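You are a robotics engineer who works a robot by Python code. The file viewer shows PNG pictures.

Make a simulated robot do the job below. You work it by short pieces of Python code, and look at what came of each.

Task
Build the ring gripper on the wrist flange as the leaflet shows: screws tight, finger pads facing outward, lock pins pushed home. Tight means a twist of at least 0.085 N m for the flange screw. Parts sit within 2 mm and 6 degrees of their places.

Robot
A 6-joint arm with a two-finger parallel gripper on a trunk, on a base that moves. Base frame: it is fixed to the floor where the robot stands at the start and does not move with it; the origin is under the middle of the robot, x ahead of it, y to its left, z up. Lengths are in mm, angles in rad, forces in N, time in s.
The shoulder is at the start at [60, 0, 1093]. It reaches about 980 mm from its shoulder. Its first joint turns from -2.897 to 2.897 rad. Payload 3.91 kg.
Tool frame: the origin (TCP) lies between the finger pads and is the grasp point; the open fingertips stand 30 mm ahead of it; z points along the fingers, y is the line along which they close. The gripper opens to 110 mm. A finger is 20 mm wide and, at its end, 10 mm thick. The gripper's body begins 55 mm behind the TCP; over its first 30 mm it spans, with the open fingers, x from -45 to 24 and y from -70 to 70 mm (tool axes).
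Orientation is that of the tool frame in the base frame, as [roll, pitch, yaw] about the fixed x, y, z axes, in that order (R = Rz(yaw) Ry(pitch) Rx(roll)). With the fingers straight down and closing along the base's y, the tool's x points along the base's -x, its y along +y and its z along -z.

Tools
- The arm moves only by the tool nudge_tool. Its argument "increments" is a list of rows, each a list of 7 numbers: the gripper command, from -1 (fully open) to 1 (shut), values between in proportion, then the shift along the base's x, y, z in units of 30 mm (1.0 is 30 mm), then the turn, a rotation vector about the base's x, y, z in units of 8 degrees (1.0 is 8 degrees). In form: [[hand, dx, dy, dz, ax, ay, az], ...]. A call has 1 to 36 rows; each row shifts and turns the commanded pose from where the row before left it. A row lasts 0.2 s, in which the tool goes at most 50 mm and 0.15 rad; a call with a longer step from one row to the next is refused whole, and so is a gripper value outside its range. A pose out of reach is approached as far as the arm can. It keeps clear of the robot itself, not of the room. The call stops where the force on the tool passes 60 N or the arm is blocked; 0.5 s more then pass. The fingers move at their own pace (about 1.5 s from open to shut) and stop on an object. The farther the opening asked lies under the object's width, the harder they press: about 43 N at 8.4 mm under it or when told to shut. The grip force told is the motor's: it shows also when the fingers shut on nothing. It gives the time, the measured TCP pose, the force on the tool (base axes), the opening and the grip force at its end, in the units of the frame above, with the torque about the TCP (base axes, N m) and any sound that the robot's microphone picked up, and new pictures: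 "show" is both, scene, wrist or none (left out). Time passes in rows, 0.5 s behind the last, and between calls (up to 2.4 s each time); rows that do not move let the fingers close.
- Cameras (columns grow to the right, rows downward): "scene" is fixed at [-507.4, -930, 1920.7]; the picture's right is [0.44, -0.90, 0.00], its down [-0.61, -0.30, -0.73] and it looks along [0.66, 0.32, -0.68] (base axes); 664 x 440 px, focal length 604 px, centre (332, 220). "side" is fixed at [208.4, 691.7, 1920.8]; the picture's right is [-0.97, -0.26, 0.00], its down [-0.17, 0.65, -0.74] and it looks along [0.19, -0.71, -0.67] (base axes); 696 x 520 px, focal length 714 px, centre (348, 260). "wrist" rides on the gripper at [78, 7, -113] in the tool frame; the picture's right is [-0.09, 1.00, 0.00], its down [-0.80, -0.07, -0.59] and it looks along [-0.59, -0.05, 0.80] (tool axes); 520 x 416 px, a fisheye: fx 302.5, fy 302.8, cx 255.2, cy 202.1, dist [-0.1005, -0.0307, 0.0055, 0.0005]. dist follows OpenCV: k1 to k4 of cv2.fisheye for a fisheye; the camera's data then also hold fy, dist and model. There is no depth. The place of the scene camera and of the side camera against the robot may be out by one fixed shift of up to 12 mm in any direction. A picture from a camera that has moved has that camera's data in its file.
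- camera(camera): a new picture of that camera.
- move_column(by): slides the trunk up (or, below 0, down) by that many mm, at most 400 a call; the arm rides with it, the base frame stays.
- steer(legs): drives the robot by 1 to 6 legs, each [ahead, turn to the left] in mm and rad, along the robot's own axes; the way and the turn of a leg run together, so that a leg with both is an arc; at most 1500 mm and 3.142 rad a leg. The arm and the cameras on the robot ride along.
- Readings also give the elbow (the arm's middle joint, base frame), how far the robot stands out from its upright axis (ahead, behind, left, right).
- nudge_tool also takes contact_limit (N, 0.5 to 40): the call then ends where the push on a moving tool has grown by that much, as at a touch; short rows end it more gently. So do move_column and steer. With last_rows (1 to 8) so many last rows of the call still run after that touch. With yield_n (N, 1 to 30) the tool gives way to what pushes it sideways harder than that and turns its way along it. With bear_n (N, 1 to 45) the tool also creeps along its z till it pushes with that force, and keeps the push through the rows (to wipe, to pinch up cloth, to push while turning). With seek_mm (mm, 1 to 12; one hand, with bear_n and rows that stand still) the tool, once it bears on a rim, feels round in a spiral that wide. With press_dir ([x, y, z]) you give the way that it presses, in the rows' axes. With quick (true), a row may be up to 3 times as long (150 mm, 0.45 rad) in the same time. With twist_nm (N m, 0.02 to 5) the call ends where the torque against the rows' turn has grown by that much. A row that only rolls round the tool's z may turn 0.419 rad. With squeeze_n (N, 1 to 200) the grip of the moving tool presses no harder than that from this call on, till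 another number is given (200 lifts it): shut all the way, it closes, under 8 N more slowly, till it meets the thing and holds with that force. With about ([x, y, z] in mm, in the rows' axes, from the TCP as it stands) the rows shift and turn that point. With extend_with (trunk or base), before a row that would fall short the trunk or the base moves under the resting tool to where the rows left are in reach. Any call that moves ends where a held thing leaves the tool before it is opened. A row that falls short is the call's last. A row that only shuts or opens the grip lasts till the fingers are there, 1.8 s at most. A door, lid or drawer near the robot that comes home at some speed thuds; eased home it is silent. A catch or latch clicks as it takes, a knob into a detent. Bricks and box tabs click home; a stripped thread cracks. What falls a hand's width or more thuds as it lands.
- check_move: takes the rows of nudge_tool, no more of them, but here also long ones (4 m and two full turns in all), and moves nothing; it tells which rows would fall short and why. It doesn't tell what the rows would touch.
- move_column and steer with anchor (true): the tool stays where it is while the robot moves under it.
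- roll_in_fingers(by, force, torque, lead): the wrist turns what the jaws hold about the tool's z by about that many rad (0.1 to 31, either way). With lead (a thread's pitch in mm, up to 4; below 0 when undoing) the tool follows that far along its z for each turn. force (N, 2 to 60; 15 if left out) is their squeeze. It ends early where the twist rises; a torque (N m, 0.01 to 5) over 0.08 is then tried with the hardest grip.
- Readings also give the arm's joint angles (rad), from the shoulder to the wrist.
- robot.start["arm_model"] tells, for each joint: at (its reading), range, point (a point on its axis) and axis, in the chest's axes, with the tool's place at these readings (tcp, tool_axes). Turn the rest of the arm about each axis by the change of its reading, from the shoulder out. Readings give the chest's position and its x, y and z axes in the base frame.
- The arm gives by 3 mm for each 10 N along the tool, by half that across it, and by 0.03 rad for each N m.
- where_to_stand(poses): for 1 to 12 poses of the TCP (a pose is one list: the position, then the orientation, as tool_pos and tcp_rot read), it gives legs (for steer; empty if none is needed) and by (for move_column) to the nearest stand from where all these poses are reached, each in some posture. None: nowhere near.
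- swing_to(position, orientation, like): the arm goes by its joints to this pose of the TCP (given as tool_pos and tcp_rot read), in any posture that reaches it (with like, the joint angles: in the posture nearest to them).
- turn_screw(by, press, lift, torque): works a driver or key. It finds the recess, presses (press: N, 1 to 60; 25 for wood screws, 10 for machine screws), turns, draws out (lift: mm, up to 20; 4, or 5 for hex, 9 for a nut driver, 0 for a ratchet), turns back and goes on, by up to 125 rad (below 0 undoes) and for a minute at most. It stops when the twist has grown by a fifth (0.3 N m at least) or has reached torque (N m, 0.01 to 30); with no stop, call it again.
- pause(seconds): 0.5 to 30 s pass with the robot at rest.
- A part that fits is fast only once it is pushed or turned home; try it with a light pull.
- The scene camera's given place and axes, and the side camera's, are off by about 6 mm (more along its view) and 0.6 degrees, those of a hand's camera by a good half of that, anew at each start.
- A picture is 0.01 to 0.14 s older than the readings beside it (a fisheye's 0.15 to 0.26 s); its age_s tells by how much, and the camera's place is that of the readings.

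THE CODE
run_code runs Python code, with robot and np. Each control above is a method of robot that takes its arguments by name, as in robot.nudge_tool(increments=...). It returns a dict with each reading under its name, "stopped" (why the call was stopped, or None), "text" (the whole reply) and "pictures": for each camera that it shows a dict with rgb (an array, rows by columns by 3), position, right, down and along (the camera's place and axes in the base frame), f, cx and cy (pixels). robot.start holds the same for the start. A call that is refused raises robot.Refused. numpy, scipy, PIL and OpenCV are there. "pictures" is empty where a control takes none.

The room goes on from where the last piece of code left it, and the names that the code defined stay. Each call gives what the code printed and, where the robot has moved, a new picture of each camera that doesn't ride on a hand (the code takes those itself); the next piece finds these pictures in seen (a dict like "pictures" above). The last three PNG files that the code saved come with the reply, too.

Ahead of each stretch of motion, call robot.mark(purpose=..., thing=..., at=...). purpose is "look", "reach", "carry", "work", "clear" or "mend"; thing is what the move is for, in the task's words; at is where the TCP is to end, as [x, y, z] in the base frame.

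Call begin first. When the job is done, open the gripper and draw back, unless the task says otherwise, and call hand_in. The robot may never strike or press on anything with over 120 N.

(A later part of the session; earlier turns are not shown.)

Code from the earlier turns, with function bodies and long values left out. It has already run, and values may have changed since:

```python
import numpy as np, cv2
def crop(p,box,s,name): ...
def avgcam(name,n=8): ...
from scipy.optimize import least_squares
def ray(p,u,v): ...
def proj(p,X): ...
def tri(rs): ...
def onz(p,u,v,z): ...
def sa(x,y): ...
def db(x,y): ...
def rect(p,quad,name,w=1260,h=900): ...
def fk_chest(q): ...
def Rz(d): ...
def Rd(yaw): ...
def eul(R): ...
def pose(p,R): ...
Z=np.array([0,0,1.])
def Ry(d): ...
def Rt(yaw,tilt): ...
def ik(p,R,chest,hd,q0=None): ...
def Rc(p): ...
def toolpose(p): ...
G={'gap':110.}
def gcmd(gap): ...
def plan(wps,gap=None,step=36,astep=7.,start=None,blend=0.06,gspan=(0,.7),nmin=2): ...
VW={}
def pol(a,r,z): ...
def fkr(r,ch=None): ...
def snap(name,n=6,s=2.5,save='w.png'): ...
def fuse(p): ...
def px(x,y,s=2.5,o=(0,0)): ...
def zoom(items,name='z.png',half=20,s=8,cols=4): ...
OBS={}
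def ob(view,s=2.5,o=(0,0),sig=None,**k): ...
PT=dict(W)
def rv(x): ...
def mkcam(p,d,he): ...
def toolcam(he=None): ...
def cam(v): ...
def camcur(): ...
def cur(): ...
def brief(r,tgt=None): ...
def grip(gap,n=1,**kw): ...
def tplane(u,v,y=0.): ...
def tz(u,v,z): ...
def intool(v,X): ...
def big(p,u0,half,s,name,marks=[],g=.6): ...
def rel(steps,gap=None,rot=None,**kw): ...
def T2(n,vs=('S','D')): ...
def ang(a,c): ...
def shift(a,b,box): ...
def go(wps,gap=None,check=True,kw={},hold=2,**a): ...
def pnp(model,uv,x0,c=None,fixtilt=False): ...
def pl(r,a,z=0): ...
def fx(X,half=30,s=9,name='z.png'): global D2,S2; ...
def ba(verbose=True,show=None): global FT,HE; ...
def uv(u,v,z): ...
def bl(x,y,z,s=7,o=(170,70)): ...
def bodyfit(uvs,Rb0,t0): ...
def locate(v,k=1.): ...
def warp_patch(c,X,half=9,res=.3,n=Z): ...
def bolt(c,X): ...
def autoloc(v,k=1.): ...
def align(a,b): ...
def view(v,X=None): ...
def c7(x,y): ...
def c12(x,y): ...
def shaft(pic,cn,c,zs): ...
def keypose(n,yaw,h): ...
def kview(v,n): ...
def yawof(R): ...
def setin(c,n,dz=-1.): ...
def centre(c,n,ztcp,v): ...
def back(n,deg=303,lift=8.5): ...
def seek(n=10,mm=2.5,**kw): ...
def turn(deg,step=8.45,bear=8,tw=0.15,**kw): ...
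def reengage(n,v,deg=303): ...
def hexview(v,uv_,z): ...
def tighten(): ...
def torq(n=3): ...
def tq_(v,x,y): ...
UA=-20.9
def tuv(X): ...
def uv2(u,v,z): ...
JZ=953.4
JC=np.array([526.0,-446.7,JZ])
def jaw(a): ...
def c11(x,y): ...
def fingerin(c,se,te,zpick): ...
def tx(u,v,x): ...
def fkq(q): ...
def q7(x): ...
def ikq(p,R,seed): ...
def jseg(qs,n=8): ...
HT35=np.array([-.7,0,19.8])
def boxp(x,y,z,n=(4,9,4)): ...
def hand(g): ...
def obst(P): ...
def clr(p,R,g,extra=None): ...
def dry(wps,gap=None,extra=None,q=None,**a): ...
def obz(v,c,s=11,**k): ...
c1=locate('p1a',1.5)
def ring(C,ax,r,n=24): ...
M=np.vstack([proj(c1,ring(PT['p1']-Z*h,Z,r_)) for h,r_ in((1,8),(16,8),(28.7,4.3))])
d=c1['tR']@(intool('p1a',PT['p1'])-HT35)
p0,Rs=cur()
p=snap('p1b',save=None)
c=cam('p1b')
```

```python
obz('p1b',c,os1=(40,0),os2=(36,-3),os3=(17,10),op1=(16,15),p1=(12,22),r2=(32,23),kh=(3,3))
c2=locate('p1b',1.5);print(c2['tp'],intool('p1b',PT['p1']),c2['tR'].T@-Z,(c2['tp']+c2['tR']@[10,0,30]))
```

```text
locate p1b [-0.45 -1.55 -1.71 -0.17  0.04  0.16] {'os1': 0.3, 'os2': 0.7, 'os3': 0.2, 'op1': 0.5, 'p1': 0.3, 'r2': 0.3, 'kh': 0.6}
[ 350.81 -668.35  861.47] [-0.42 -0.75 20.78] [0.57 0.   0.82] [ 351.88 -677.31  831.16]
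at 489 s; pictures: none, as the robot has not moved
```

```python
r=grip(0);p=snap('p1c',save=None);crop(p,(215,105,305,195),11,'a.png')
HZ=942.9
def hole(a,r=38.2): return np.r_[JC[:2],HZ]+pl(r,a)
HT=np.array([-.4,.3,20.8]);a=UA-120;Ri=Rt(a,-55);ph=hole(a,87)-Ri@HT
p0,Rs=cur();up=p0+[0,0,45]
qa=ikq(up,Rs,G['r']['joint angles']);pb=ph+pl(18,a,6);qb=ikq(pb,Ri,[.87,.58,2.2,1.05,1.11,.38]);print(qa,qb)
W=[(p0+[0,0,25],Rs),(up,Rs)]+jseg([qa,qb],10)+[(pb,Ri),(ph,Ri)]
def pinpts(HT,t): d=np.array([np.sin(np.radians(t)),0,np.cos(np.radians(t))]);return HT+np.outer([16,30,45],d)
dry(W,15,extra=pinpts(HT,35),blend=.03)
```

```text
t 489.6 pos [ 351.28 -666.73  862.68] (cam [ 0.44  1.13 -0.8 ] fk [-0.16 -0.96  0.39] ) F [0.0, 0.4, -0.8] T [-0.01, 0.03, -0.01] gap 13.0 43.1 stop None
    {'mean force': [-0.07, 0.33, -0.21]}
[ 0.76  0.51  0.    2.36  0.58 -0.36 -0.26] [0.92 0.58 0.   2.18 1.   1.14 0.4 ]
[ 0.76  0.6   2.35  0.48 -0.43 -0.16] 0.0 [ 566. -497.  876.] {'fing': ('table', 45), 'body': ('asm', 104), 'cam': ('table', 91), 'pin': ('table', 14)}
[ 0.76  0.54  2.36  0.54 -0.39 -0.22] 0.0 [ 565. -496.  897.] {'fing': ('table', 66), 'body': ('asm', 109), 'cam': ('asm', 95), 'pin': ('table', 35)}
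[ 0.77  0.52  2.35  0.6  -0.28 -0.22] 0.0 [ 563. -489.  899.] {'fing': ('table', 67), 'body': ('asm', 112), 'cam': ('asm', 92), 'pin': ('table', 36)}
[ 0.78  0.52  2.34  0.63 -0.18 -0.19] 0.0 [ 559. -479.  892.] {'fing': ('table', 58), 'body': ('key', 114), 'cam': ('asm', 88), 'pin': ('table', 29)}
[ 0.79  0.52  2.33  0.67 -0.09 -0.15] 0.0 [ 557. -468.  885.] {'fing': ('table', 51), 'body': ('key', 115), 'cam': ('asm', 85), 'pin': ('table', 23)}
[0.8  0.53 2.31 0.44 0.01 0.14] 0.0 [ 555. -456.  881.] {'fing': ('table', 46), 'body': ('table', 116), 'cam': ('asm', 82), 'pin': ('table', 19)}
[ 0.81  0.53  2.3   0.69  0.1  -0.04] 0.0 [ 554. -444.  878.] {'fing': ('table', 44), 'body': ('table', 114), 'cam': ('asm', 76), 'pin': ('table', 18)}
[ 0.82  0.54  2.29  0.73  0.2  -0.01] 0.0 [ 555. -432.  877.] {'fing': ('table', 43), 'body': ('table', 115), 'cam': ('asm', 72), 'pin': ('table', 19)}
[0.83 0.54 2.28 0.75 0.29 0.03] 0.0 [ 556. -419.  878.] {'fing': ('table', 44), 'body': ('table', 113), 'cam': ('asm', 72), 'pin': ('table', 22)}
[0.84 0.54 2.27 0.78 0.39 0.07] 0.0 [ 558. -407.  880.] {'fing': ('table', 45), 'body': ('table', 110), 'cam': ('asm', 71), 'pin': ('table', 28)}
[0.85 0.55 2.26 0.81 0.48 0.11] 0.0 [ 560. -395.  885.] {'fing': ('table', 50), 'body': ('table', 109), 'cam': ('asm', 72), 'pin': ('table', 37)}
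[0.86 0.55 2.25 0.84 0.58 0.15] 0.0 [ 564. -383.  891.] {'fing': ('table', 56), 'body': ('table', 111), 'cam': ('asm', 77), 'pin': ('table', 47)}
[0.87 0.56 2.23 0.87 0.68 0.2 ] 0.0 [ 568. -372.  899.] {'fing': ('table', 65), 'body': ('table', 114), 'cam': ('asm', 86), 'pin': ('asm', 55)}
[0.88 0.56 2.22 0.89 0.77 0.24] 0.0 [ 572. -362.  910.] {'fing': ('asm', 66), 'body': ('table', 119), 'cam': ('asm', 98), 'pin': ('asm', 40)}
[0.89 0.56 2.21 0.92 0.87 0.28] 0.0 [ 577. -353.  921.] {'fing': ('asm', 56), 'body': ('asm', 120), 'cam': ('asm', 110), 'pin': ('asm', 27)}
[0.9  0.57 2.2  0.95 0.97 0.32] 0.0 [ 582. -345.  935.] {'fing': ('asm', 53), 'body': ('asm', 120), 'cam': ('asm', 124), 'pin': ('asm', 23)}
[0.91 0.57 2.19 0.98 1.07 0.37] 0.0 [ 587. -338.  950.] {'fing': ('asm', 56), 'body': ('asm', 121), 'cam': ('asm', 138), 'pin': ('asm', 25)}
[0.9  0.59 2.19 1.02 1.12 0.38] 0.0 [ 594. -328.  956.] {'fing': ('asm', 43), 'body': ('asm', 113), 'cam': ('asm', 137), 'pin': ('asm', 11)}
[0.88 0.58 2.2  1.04 1.11 0.38] 0.0 [ 599. -319.  955.] {'fing': ('asm', 33), 'body': ('asm', 103), 'cam': ('asm', 129), 'pin': ('asm', 1)}
19 every row is in reach
at 490 s; pictures: scene, side, a.png
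```

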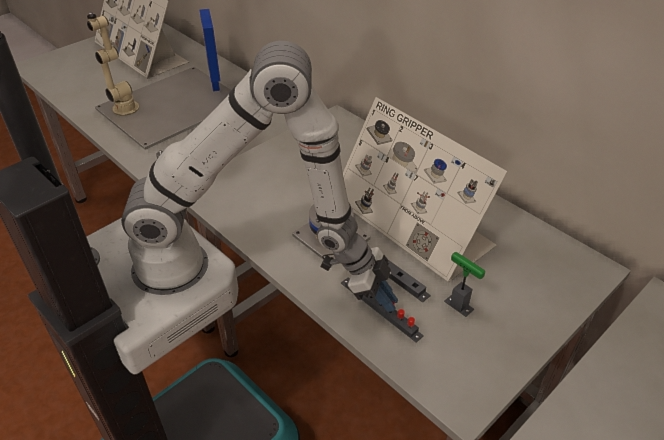

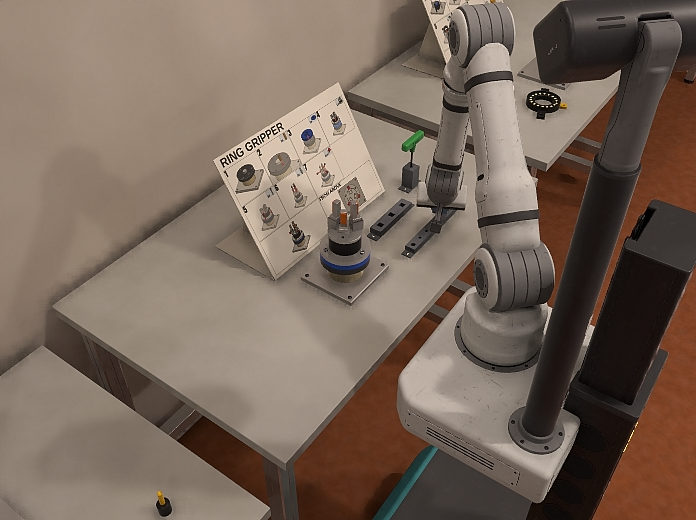

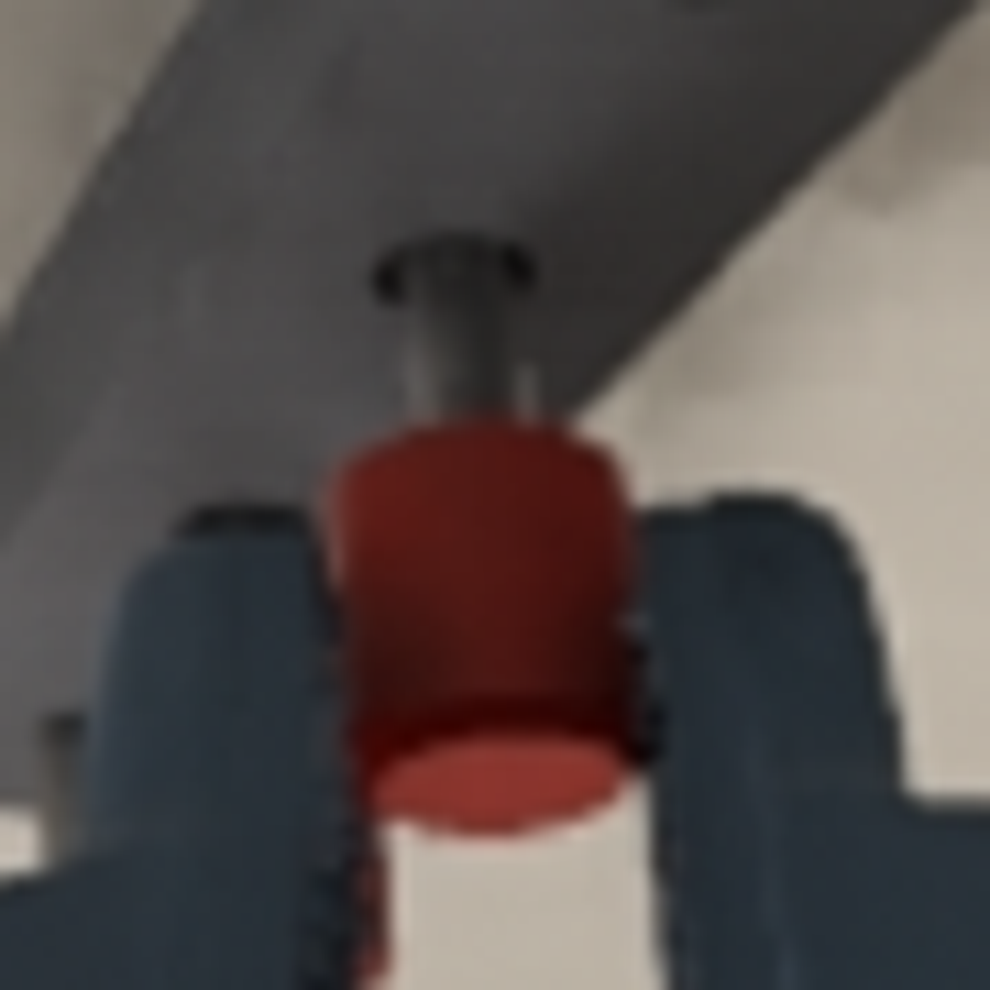

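```python
def wseg(qa,qb,bulge=(0,0,0),n=10,pa=None,pb=None):
    pa=fkq(qa)[0];pb=fkq(qb)[0];out=[]
    for s in np.linspace(0,1,n+1)[1:-1]:
        q=qa*(1-s)+qb*s;P=pa*(1-s)+pb*s+np.array(bulge(s) if callable(bulge) else np.array(bulge)*4*s*(1-s))
        def f(x): q[[0,1,3]]=x;return fkq(q)[0]-P
        x=least_squares(f,q[[0,1,3]].copy()).x;f(x);out.append(fkq(q))
    return out
W=[(p0+[0,0,20],Rs),(p0+[0,0,35],Rs)];qa=ikq(*W[-1],G['r']['joint angles'])
W+=wseg(qa,qb,(0,0,12))+[(pb,Ri),(ph,Ri)]
dry(W,15,extra=pinpts(HT,35),blend=.03)
```

```text
[ 0.76  0.6   2.35  0.48 -0.44 -0.15] 0.0 [ 566. -497.  876.] {'fing': ('table', 45), 'body': ('asm', 104), 'cam': ('table', 90), 'pin': ('table', 13)}
[ 0.76  0.54  2.36  0.54 -0.38 -0.2 ] 0.0 [ 567. -494.  896.] {'fing': ('table', 64), 'body': ('asm', 108), 'cam': ('asm', 92), 'pin': ('table', 33)}
[ 0.76  0.49  2.35  0.58 -0.25 -0.17] 0.0 [ 568. -483.  907.] {'fing': ('table', 74), 'body': ('asm', 110), 'cam': ('asm', 89), 'pin': ('table', 44)}
[ 0.76  0.46  2.34  0.62 -0.14 -0.12] 0.0 [ 570. -471.  914.] {'fing': ('table', 80), 'body': ('asm', 114), 'cam': ('asm', 85), 'pin': ('table', 51)}
[ 0.77  0.43  2.33  0.66 -0.03 -0.09] 0.0 [ 571. -460.  921.] {'fing': ('table', 86), 'body': ('asm', 117), 'cam': ('asm', 78), 'pin': ('table', 59)}
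[ 0.78  0.41  2.32  0.68  0.07 -0.04] 0.0 [ 573. -448.  927.] {'fing': ('table', 92), 'body': ('asm', 119), 'cam': ('asm', 75), 'pin': ('table', 66)}
[0.79 0.4  2.31 0.71 0.18 0.01] 0.0 [ 575. -437.  932.] {'fing': ('table', 97), 'body': ('asm', 122), 'cam': ('asm', 73), 'pin': ('table', 73)}
[0.8  0.39 2.29 0.74 0.28 0.05] 0.0 [ 576. -427.  937.] {'fing': ('table', 102), 'body': ('asm', 127), 'cam': ('asm', 77), 'pin': ('table', 80)}
[0.82 0.39 2.28 0.77 0.38 0.09] 0.0 [ 578. -416.  941.] {'fing': ('table', 106), 'body': ('key', 132), 'cam': ('asm', 85), 'pin': ('table', 88)}
[0.83 0.39 2.27 0.8  0.48 0.13] 0.0 [ 579. -406.  945.] {'fing': ('table', 110), 'body': ('key', 133), 'cam': ('asm', 96), 'pin': ('asm', 92)}
[0.85 0.4  2.25 0.83 0.57 0.17] 0.0 [ 581. -396.  949.] {'fing': ('asm', 104), 'body': ('key', 133), 'cam': ('asm', 106), 'pin': ('asm', 77)}
[0.86 0.42 2.24 0.85 0.66 0.2 ] 0.0 [ 582. -386.  951.] {'fing': ('asm', 95), 'body': ('key', 134), 'cam': ('asm', 115), 'pin': ('asm', 65)}
[0.87 0.44 2.23 0.88 0.75 0.24] 0.0 [ 584. -376.  954.] {'fing': ('asm', 86), 'body': ('key', 134), 'cam': ('asm', 123), 'pin': ('asm', 55)}
[0.89 0.46 2.22 0.91 0.84 0.27] 0.0 [ 585. -367.  956.] {'fing': ('asm', 78), 'body': ('key', 131), 'cam': ('asm', 131), 'pin': ('asm', 48)}
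[0.9  0.49 2.2  0.93 0.92 0.31] 0.0 [ 586. -358.  958.] {'fing': ('asm', 72), 'body': ('key', 129), 'cam': ('asm', 137), 'pin': ('asm', 44)}
[0.91 0.52 2.19 0.96 1.01 0.34] 0.0 [ 588. -349.  959.] {'fing': ('asm', 66), 'body': ('asm', 127), 'cam': ('asm', 143), 'pin': ('asm', 36)}
[0.91 0.55 2.19 0.98 1.09 0.38] 0.0 [ 589. -340.  960.] {'fing': ('asm', 56), 'body': ('asm', 123), 'cam': ('asm', 145), 'pin': ('asm', 25)}
[0.9  0.58 2.19 1.02 1.13 0.39] 0.0 [ 594. -328.  958.] {'fing': ('asm', 43), 'body': ('asm', 113), 'cam': ('asm', 139), 'pin': ('asm', 11)}
[0.88 0.58 2.2  1.04 1.11 0.38] 0.0 [ 599. -319.  955.] {'fing': ('asm', 33), 'body': ('asm', 103), 'cam': ('asm', 129), 'pin': ('asm', 1)}
19 every row is in reach
at 490 s; pictures: scene, side
```

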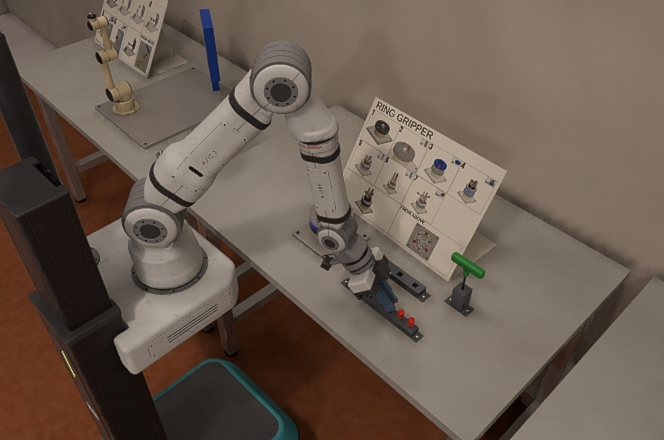

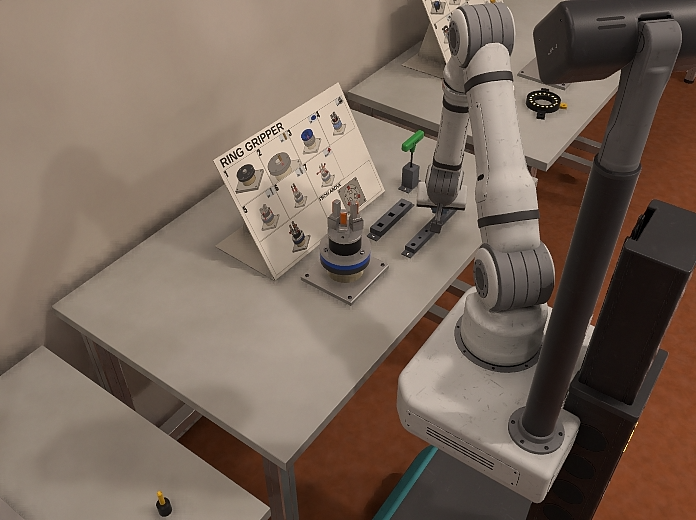

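```python
def gox(pre,wps,gap=None,hold=2,**a):
    p,R=cur();g0=G['gap'];rows=[[gcmd(g0)]+(np.array(s,float)/30).tolist()+[0,0,0] for s in pre]
    r2,g1=plan(wps,gap,start=(p+np.sum(pre,0),R),**a);rows+=r2+[[gcmd(g1),0,0,0,0,0,0]]*hold
    for i in range(0,len(rows),36):
        c=robot.check_move(increments=rows[i:i+36])
        if c['text']!=G['ok']: print('CHECK:',c['text']);raise RuntimeError('check')
        r=robot.nudge_tool(increments=rows[i:i+36])
        if r['stopped']: break
    G['gap']=g1;brief(r,wps[-1]);return r
ph=hole(a,88.5)-Ri@HT;W=W[1:-1]+[(ph,Ri)]
robot.mark(purpose='carry',thing='lock pin',at=(hole(a,54.2)-Ri@HT).tolist())
r=gox([[0,0,5],[0,0,9],[0,0,11]],W,blend=.03)
c=view('p1d',hole(a));crop(VW['p1d'],(0,0,520,416),2.5,'w.png');crop(VW['p1d'],(215,85,305,175),11,'a.png')
```

```text
t 494.3 pos [ 443.53 -513.45  954.29] (cam [1.18 0.78 0.55] fk [-0.25 -0.53  0.04] ) F [0.0, 0.3, 0.2] T [-0.02, 0.0, 0.0] gap 13.1 43.2 stop None
   err [-0.56 -0.56 -0.87] [-0.08  0.2  -0.4 ] q [0.885, 0.583, 0.0, 2.199, 1.042, 1.107, 0.382] chest [114.8, -205.9, 1092.6]
    {'mean force': [-0.17, 0.24, 0.04]}
locate p1d [-0.64  0.13 -0.19 -0.03  0.05  0.21] {'b1': 0.4, 'b2': 0.1, 'b3': 0.3}
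target in tool [30.3   0.5  62.24] crop px [460.  51.]
at 494 s; pictures: scene, side, w.png, a.png
```

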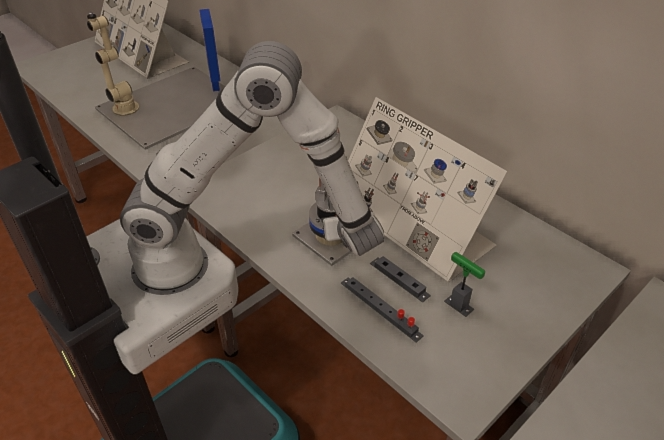

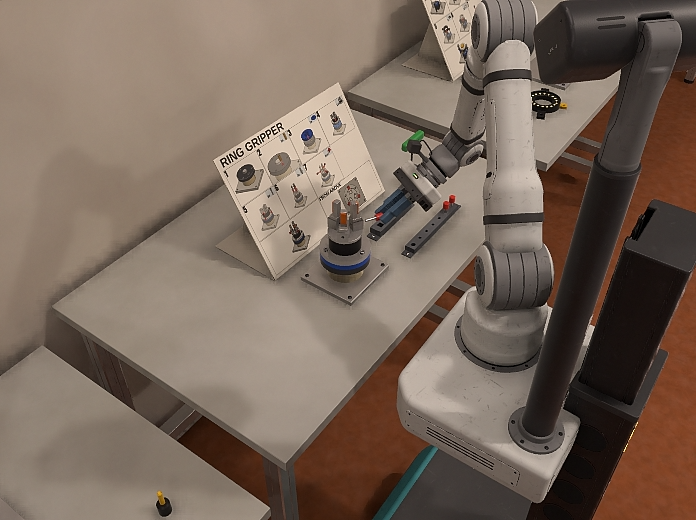

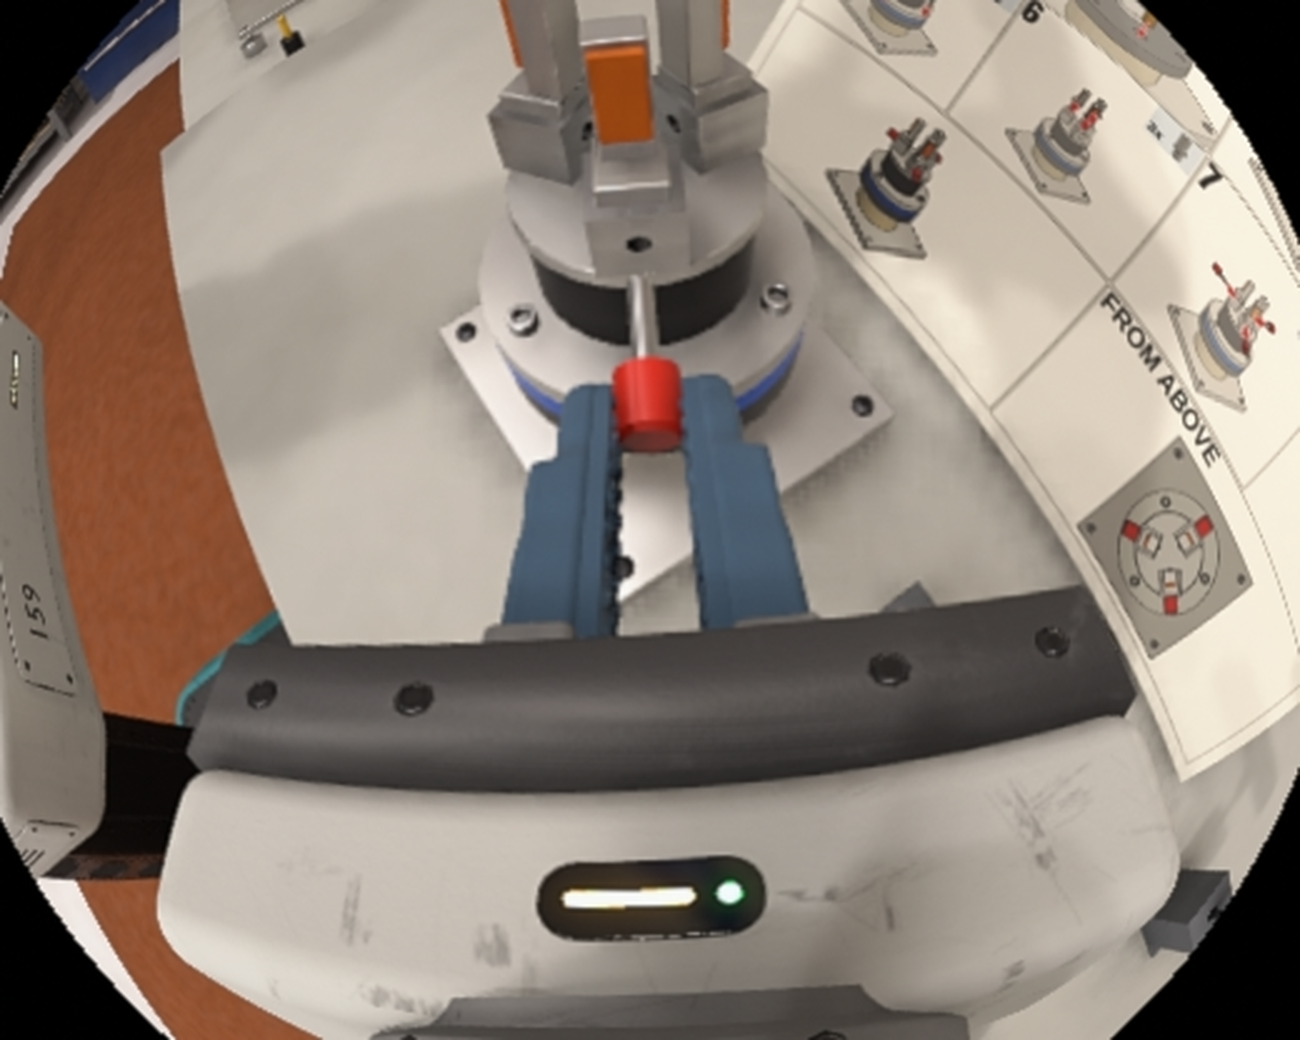

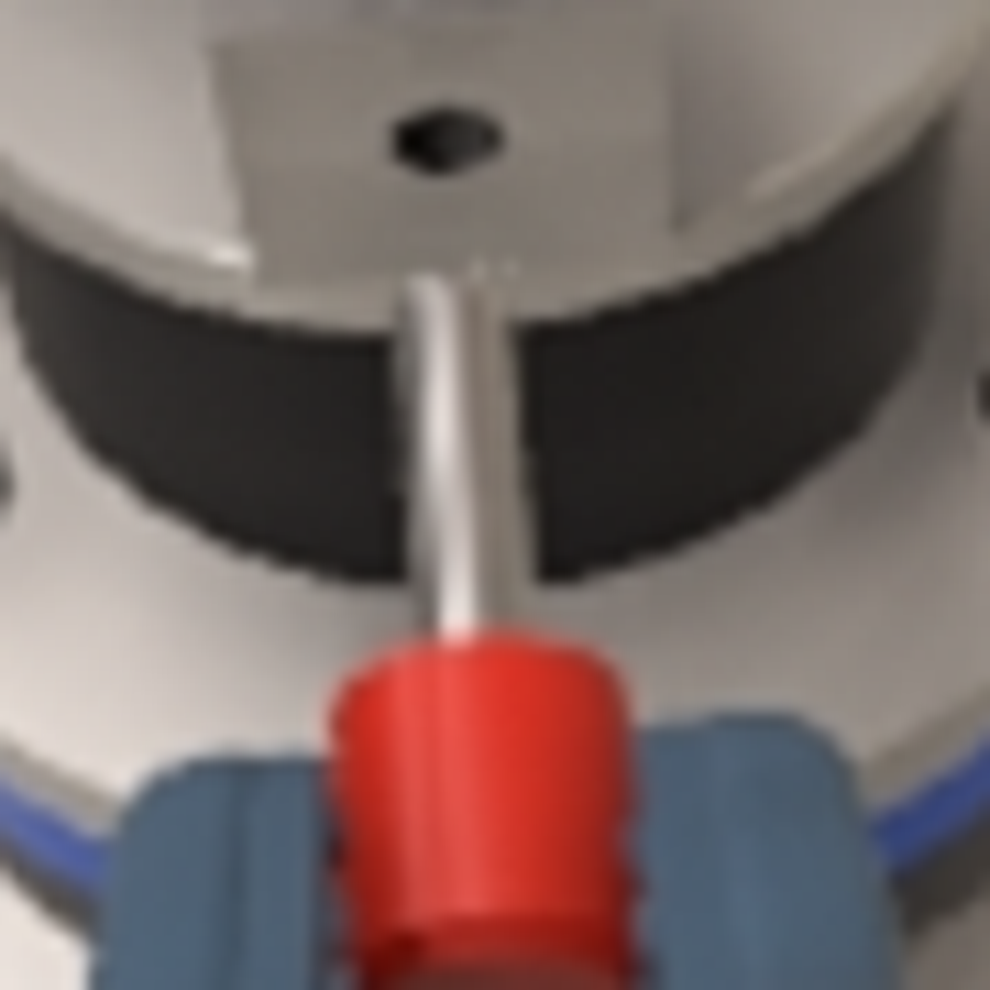

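```python
def onface(c,q,a,r=38.2):
    o,d=ray(c,*q);e=np.array(pl(1,a));return o+d*((hole(a,r)-o)@e)/(d@e)
def pinmodel(HT,t,L=25):
    d=np.array([np.sin(np.radians(t)),0,np.cos(np.radians(t))]);return np.vstack([ring(HT+d*h,d,r_,n) for h,r_,n in((1,7.5,20),(15.3,7.5,20),(16+L,2.8,12),(16+L/2,2.8,12))])
p=VW['p1d'];Hm=onface(c,c11(446,140),a);print('hole meas-model',Hm-hole(a))
big(p,np.array([257,138.]),48,11,'a.png',np.vstack([proj(toolcam(),pinmodel(HT,35)),proj(c,ring(Hm,np.array(pl(1,a)),3.1,12))]),g=.9)
d35=np.array([.5736,0,.8192]);e=np.array(pl(1,a));t_=np.array(pl(1,a+90))
tip=c['tp']+c['tR']@(HT+41*d35);print('tip-hole (out,side,up)',(tip-Hm)@e,(tip-Hm)@t_,(tip-Hm)[2],'dir',c['tR']@d35,-e)
D2=avgcam('side',10);cd=cam('D');big(D2,proj(cd,tip)[0],26,18,'z.png',proj(cd,[c['tp']+c['tR']@(HT+s*d35) for s in(0,8,16,28,41)]+[Hm,jaw(a)+[0,0,998-JZ]-3.7*e]),g=.8)
```

```text
hole meas-model [-0.07  0.08 -0.42]
tip-hole (out,side,up) 10.562242473603531 -0.1359104488286338 -0.9096141574602825 dir [ 0.78  0.63 -0.  ] [ 0.78  0.63 -0.  ]
at 494 s; pictures: a.png, z.png
```

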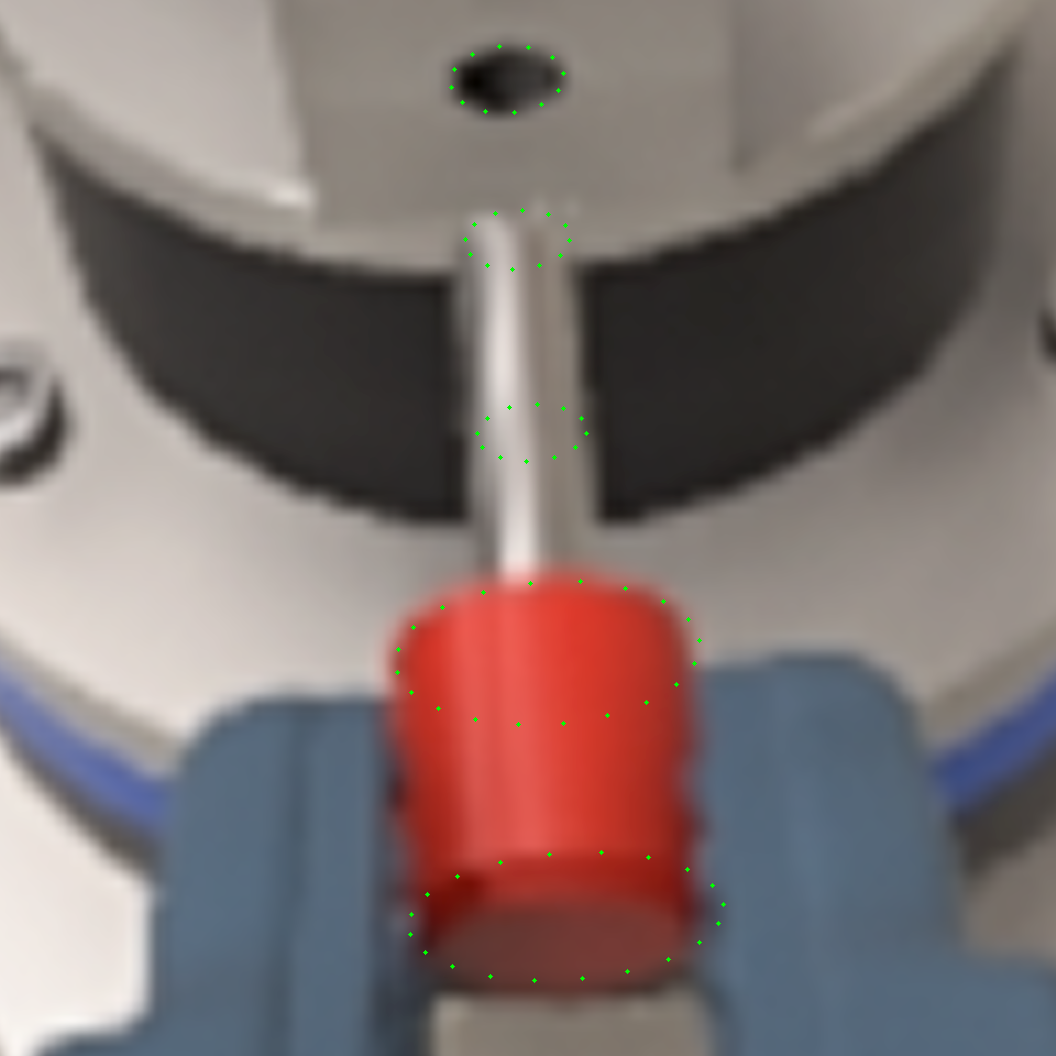

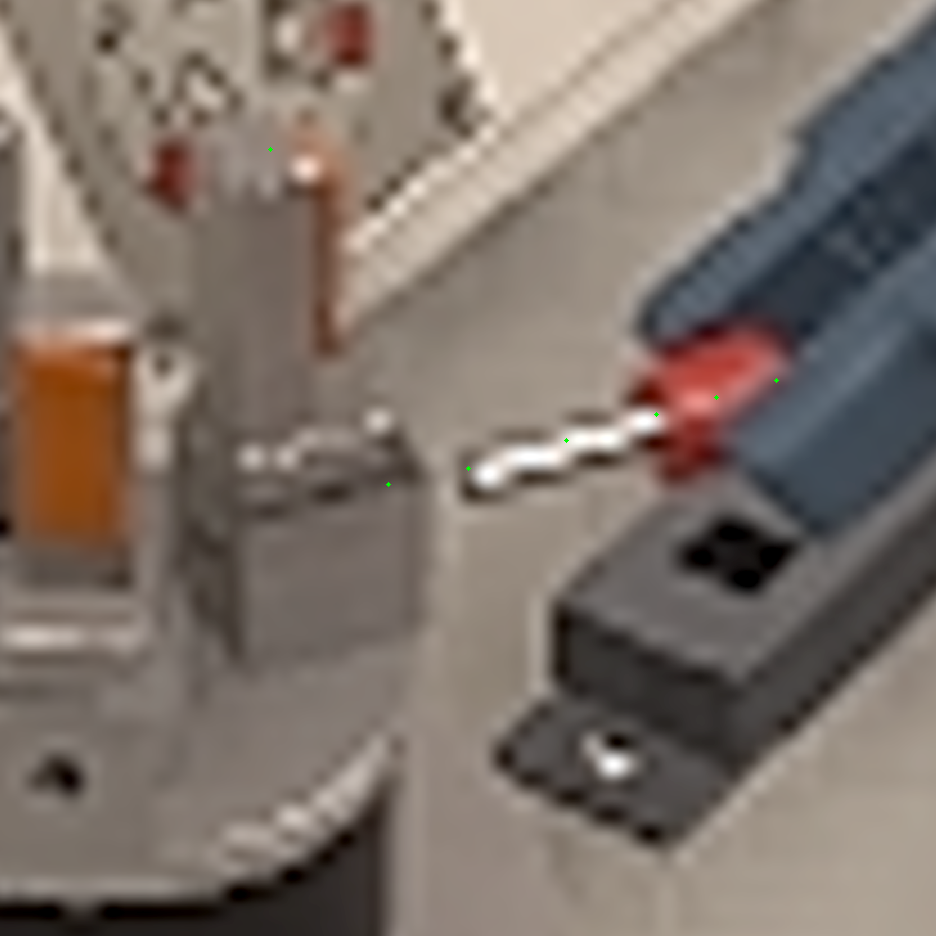

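```python
A,B=proj(cd,[c['tp']+c['tR']@(HT+s*d35) for s in(16,41)]);print(A,B)
g=D2['rgb'][:,:,2].astype(float)
np.set_printoptions(linewidth=200)
print(g[213:226,362:378].astype(int))
xs=np.arange(int(B[0])+1,int(A[0])+1);ys=[]
for x in xs:
    ym=A[1]+(x-A[0])*(B[1]-A[1])/(B[0]-A[0]);yy=np.arange(int(round(ym))-3,int(round(ym))+4);w=np.maximum(g[yy,x]-140,0);ys.append((yy@w)/w.sum()-ym)
print(xs,np.round(ys,2),np.polyfit(xs,ys,1));print('px per mm up',proj(cd,tip+Z)[0]-proj(cd,tip)[0])
```

```text
[375.48 216.61] [365.02 219.61]
[[ 98  96  99 107 108 110 113 115 114 115 116 120 142  79  28  23]
 [ 96 101 105 112 114 116 117 118 118 119 117 123 115 101  56  45]
 [103 104 107 111 114 114 114 117 118 119 118 127  82  19  43  54]
 [101 107 111 110 114 114 114 119 122 123 122 125  49  32  37  93]
 [107 110 113 108 115 116 115 116 115  77  70 109 202 255 114  48]
 [101 114 122 117 107  81  82  87 154 246 236 245 115  23   9  26]
 [ 65 127 118  67 124 200 255 255 221  92  24  39  72  68  36  25]
 [ 39  93 119  80 255 162  50  36  57  85 112 116 117 100  31  23]
 [ 73  99 143  27  56  75 101 126 123 121 103 111 109 124  84  80]
 [ 74  98 134 129 119 116 114 114 112 113 102 114 116  89  69  78]
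 [ 72  96 128 114 111 110 110 110 109 114 104 117  83  70  80  92]
 [ 72  98 132 111 109 108 108 108 110 119 116  80  70  78  75  31]
 [ 72  93 120 108 105 106 107 108 118 114  56  71  77  80  75  28]]
[366 367 368 369 370 371 372 373 374 375] [ 0.67  0.23  0.25  0.53  0.67  0.11  0.39  0.68 -0.03  0.25] [-0.03 10.4 ]
px per mm up [ 0.01 -0.36]
at 494 s; pictures: none, as the robot has not moved
```

```python
robot.mark(purpose='work',thing='lock pin',at=(hole(a,54.2)-Ri@HT).tolist())
def pinstate(v,a,HT,t,L=25):
    c=view(v);crop(VW[v],(215,85,305,175),11,'a.png');d=np.array([np.sin(np.radians(t)),0,np.cos(np.radians(t))]);x=c['tp']+c['tR']@(HT+(16+L)*d)-hole(a)
    print('tip-hole out %.2f side %.2f up %.2f'%(x@pl(1,a),x@pl(1,a+90),x[2]),'pitch',np.degrees((c['tR']@d)[2]).round(2),'yaw',np.degrees((c['tR']@d)@pl(1,a+90)).round(2));return c
HZ=942.5
r=rel([-3*e+[0,0,1.0]+.1*t_,-3*e,-2*e,-2*e]+[-1.5*e]*4+[-3*e]*7,contact_limit=5)
c=pinstate('p1e',a,HT,35)
```

```text
t 496.2 pos [ 450.96 -506.47  955.35] (cam [-0.62 -0.07  0.45] fk [0.37 0.39 0.31] ) F [-0.2, -0.2, -0.8] T [-0.01, 0.03, 0.02] gap 13.1 43.1 stop stopped in row 7: the force on the tool changed by as much as was asked; the commanded pose now lies on the row's line, as far along as the tool got
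    {'stopped in row 7': "the force on the tool changed by as much as was asked; the commanded pose now lies on the row's line, as far along as the tool got"}
locate p1e [ 0.14 -0.34 -0.07 -0.07 -0.02  0.04] {'b1': 0.2, 'b3': 0.2}
tip-hole out 0.09 side -0.03 up 0.28 pitch -0.24 yaw 0.28
at 496 s; pictures: scene, side, a.png
```

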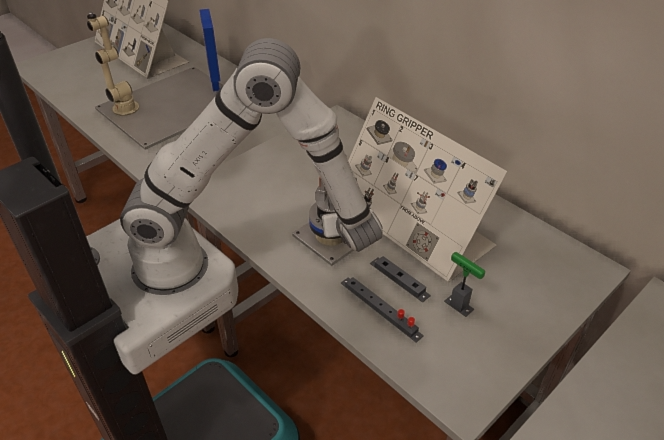

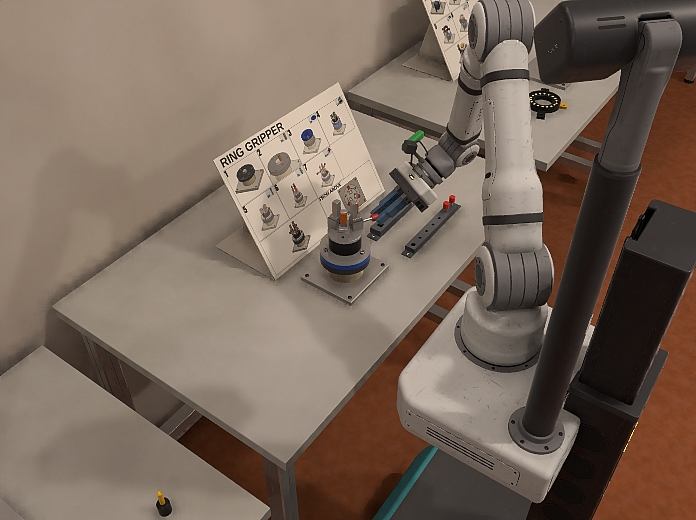

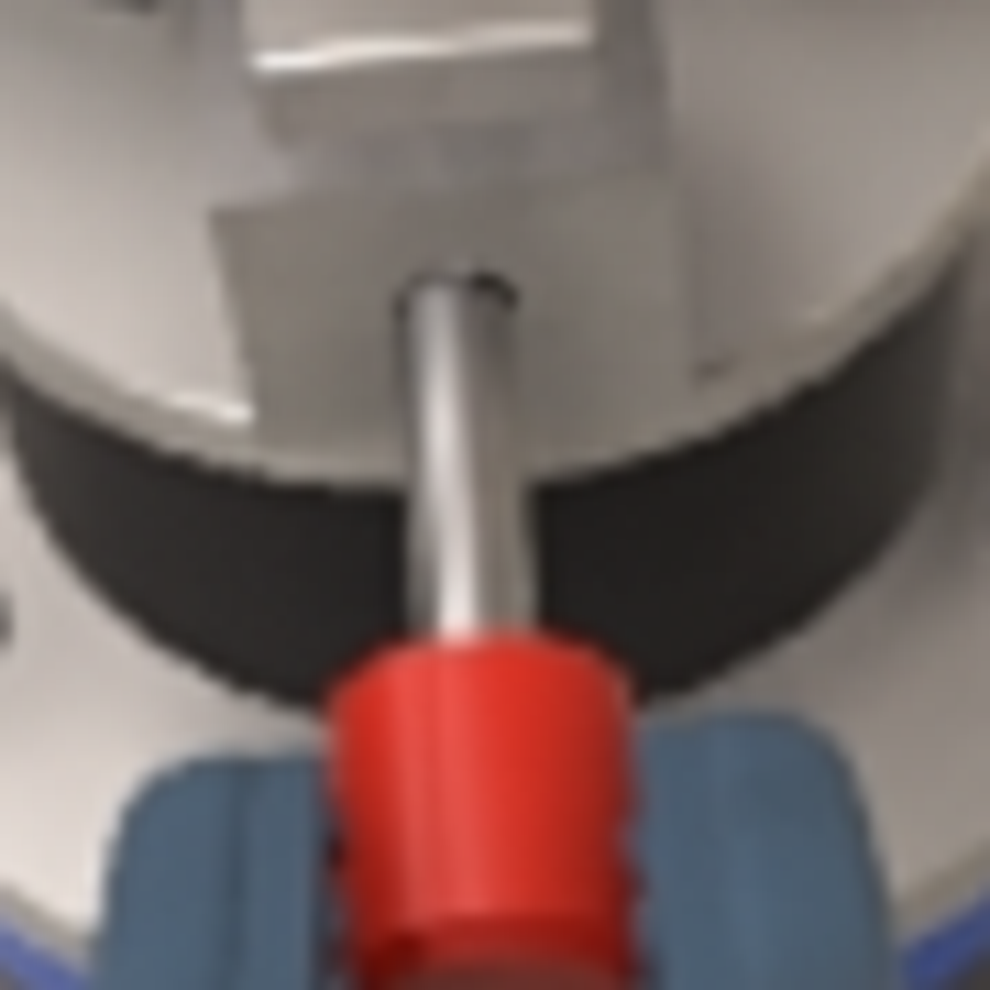

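```python
r=rel([[0,0,.5],[0,0,.3]-.2*e,-.5*e,-1*e,-1.5*e]+[-3*e]*8,contact_limit=7)
c=pinstate('p1f',a,HT,35)
```

```text
t 499.7 pos [ 470.34 -490.69  955.65] (cam [ 0.02 -0.28 -0.56] fk [ 0.23 -0.02  0.51] ) F [-3.3, -2.1, -0.7] T [0.01, 0.04, 0.0] gap 13.1 42.8 stop stopped in row 13: the force on the tool changed by as much as was asked; the commanded pose now lies on the row's line, as far along as the tool got
    {'stopped in row 13': "the force on the tool changed by as much as was asked; the commanded pose now lies on the row's line, as far along as the tool got"}
locate p1f [ 0.16 -0.3  -0.04 -0.04 -0.02  0.  ] {'b1': 0.1, 'b3': 0.1}
tip-hole out -24.93 side -0.03 up 0.52 pitch -0.33 yaw 0.31
at 500 s; pictures: scene, side, a.png
```

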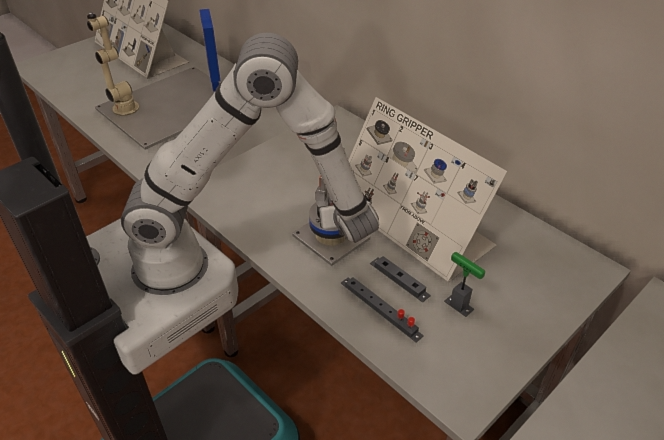

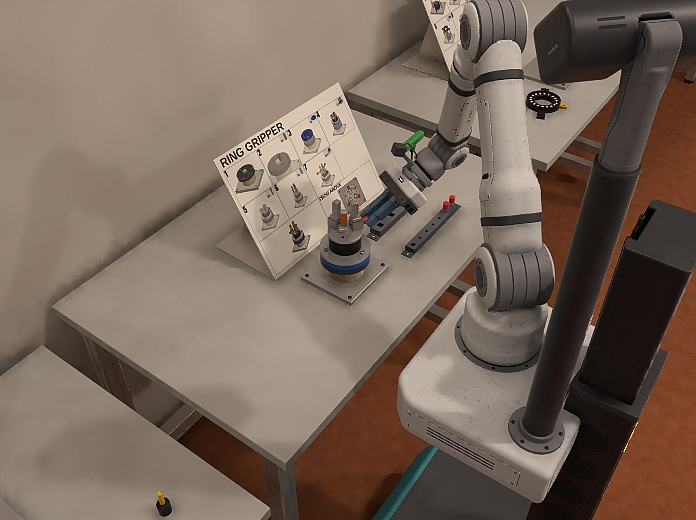

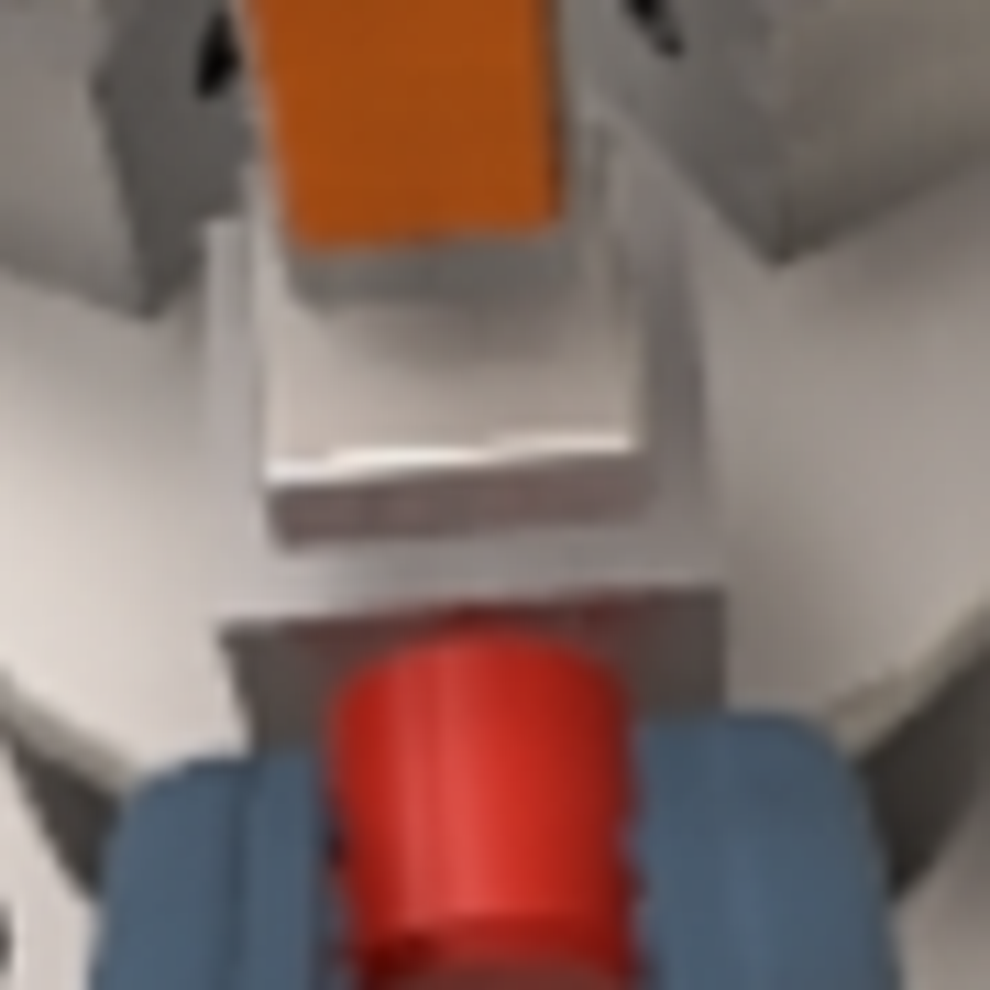

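```python
r=rel([-1.3*e]*3+[[0,0,0]]*2)
c=pinstate('p1g',a,HT,35);print(r['text'][-400:])
```

```text
t 500.8 pos [ 470.82 -491.28  956.47] (cam [ 0.34 -0.03  0.  ] fk [-0.62  0.15  0.46] ) F [-10.8, -4.8, -3.4] T [-0.06, 0.17, 0.1] gap 13.1 42.8 stop None
    {'mean force': [-11.13, -4.94, -2.75]}
locate p1g [ 0.27  0.14 -0.04  0.   -0.03  0.02] {'b1': 0.1, 'b3': 0.1}
tip-hole out -25.22 side 0.40 up 0.97 pitch -0.69 yaw 0.25
: [0.796, 0.56, 0.0, 2.231, 1.115, 1.068, 0.391]
elbow: [275.1, -449.8, 1410.3]
joints allow a turn about the tool's z of: [2.618, -3.316]
trunk travel left (down, up): [-517.0, 93.0]
robot x, y, heading: [115.3, -204.4, -0.341]
stands out: [463.0, 260.0, 263.0, 356.0]
chest position: [112.8, -206.3, 1092.3]
chest axes: [[0.9425, -0.3342, 0.0006], [0.3342, 0.9425, 0.0008], [-0.0009, -0.0006, 1.0]]
at 501 s; pictures: scene, side, a.png
```

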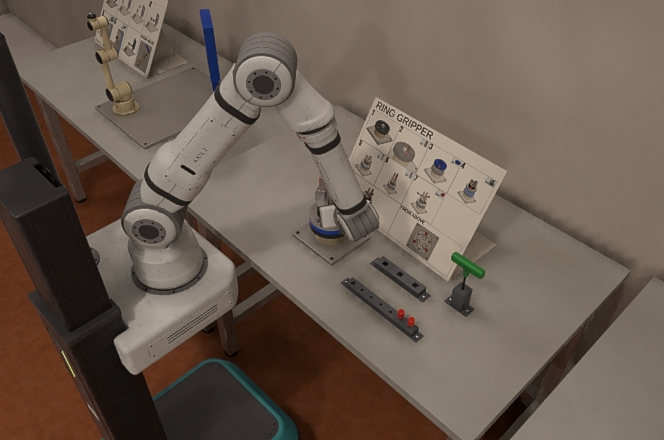

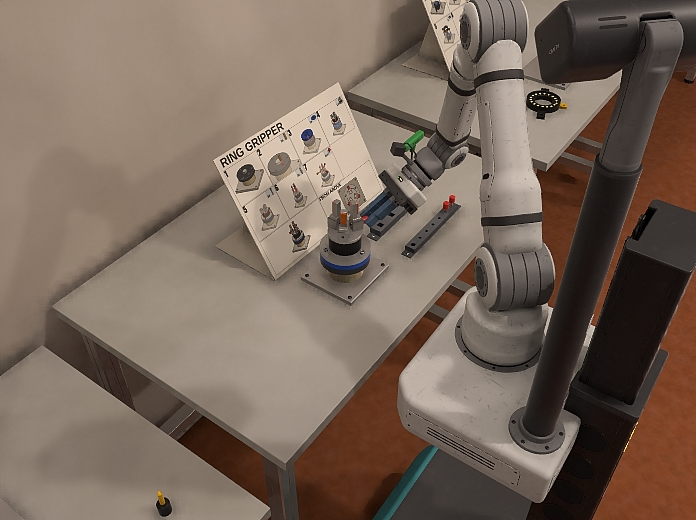

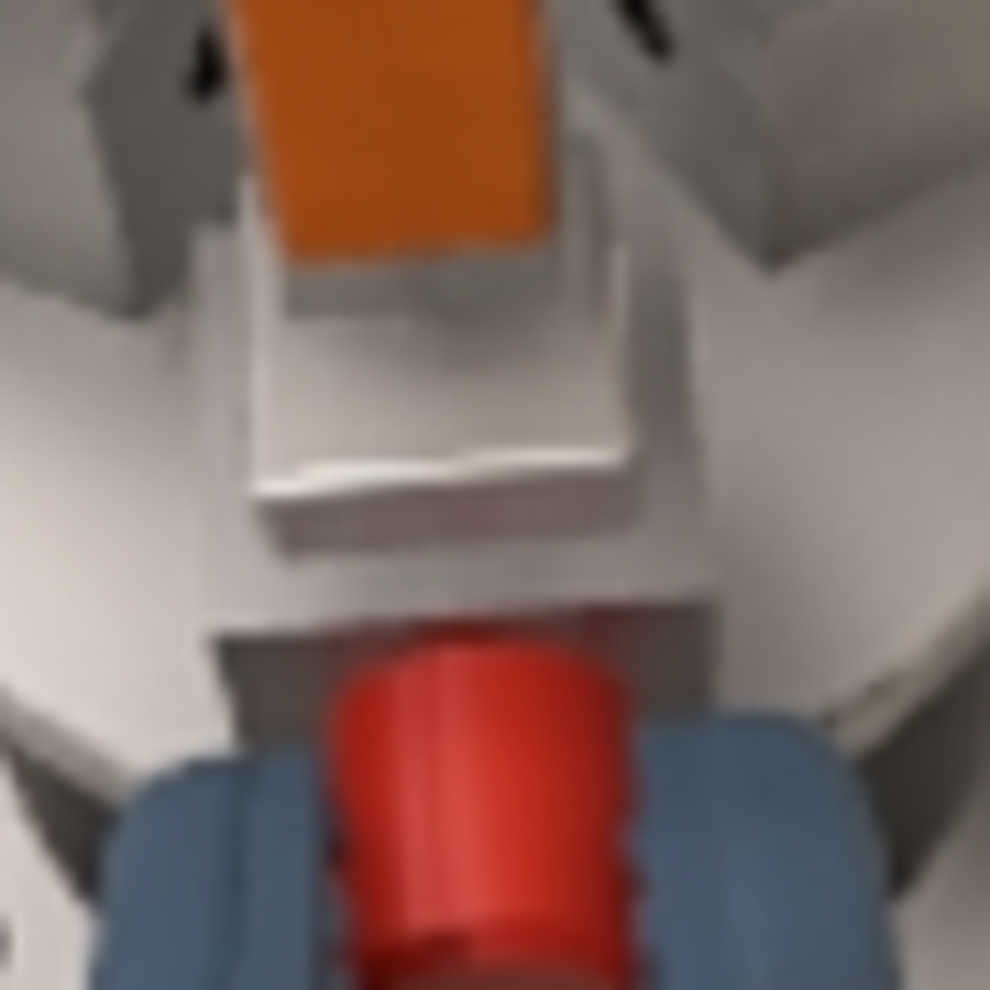

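```python
r=rel([2.5*e]*3+[[0,0,0]]*2)
c=pinstate('p1h',a,HT,35)
```

```text
t 501.9 pos [ 468.89 -493.13  956.65] (cam [ 0.35  0.68 -0.31] fk [-0.05 -0.21  0.46] ) F [0.1, 1.7, -2.1] T [-0.01, 0.04, -0.01] gap 13.1 42.4 stop None
    {'mean force': [0.35, 1.32, -1.62]}
locate p1h [ 0.6   0.5   0.08  0.03 -0.07  0.04] {'b1': 0.1, 'b3': 0.3}
tip-hole out -23.11 side 0.54 up 1.63 pitch -0.35 yaw 0.26
at 502 s; pictures: scene, side, a.png
```

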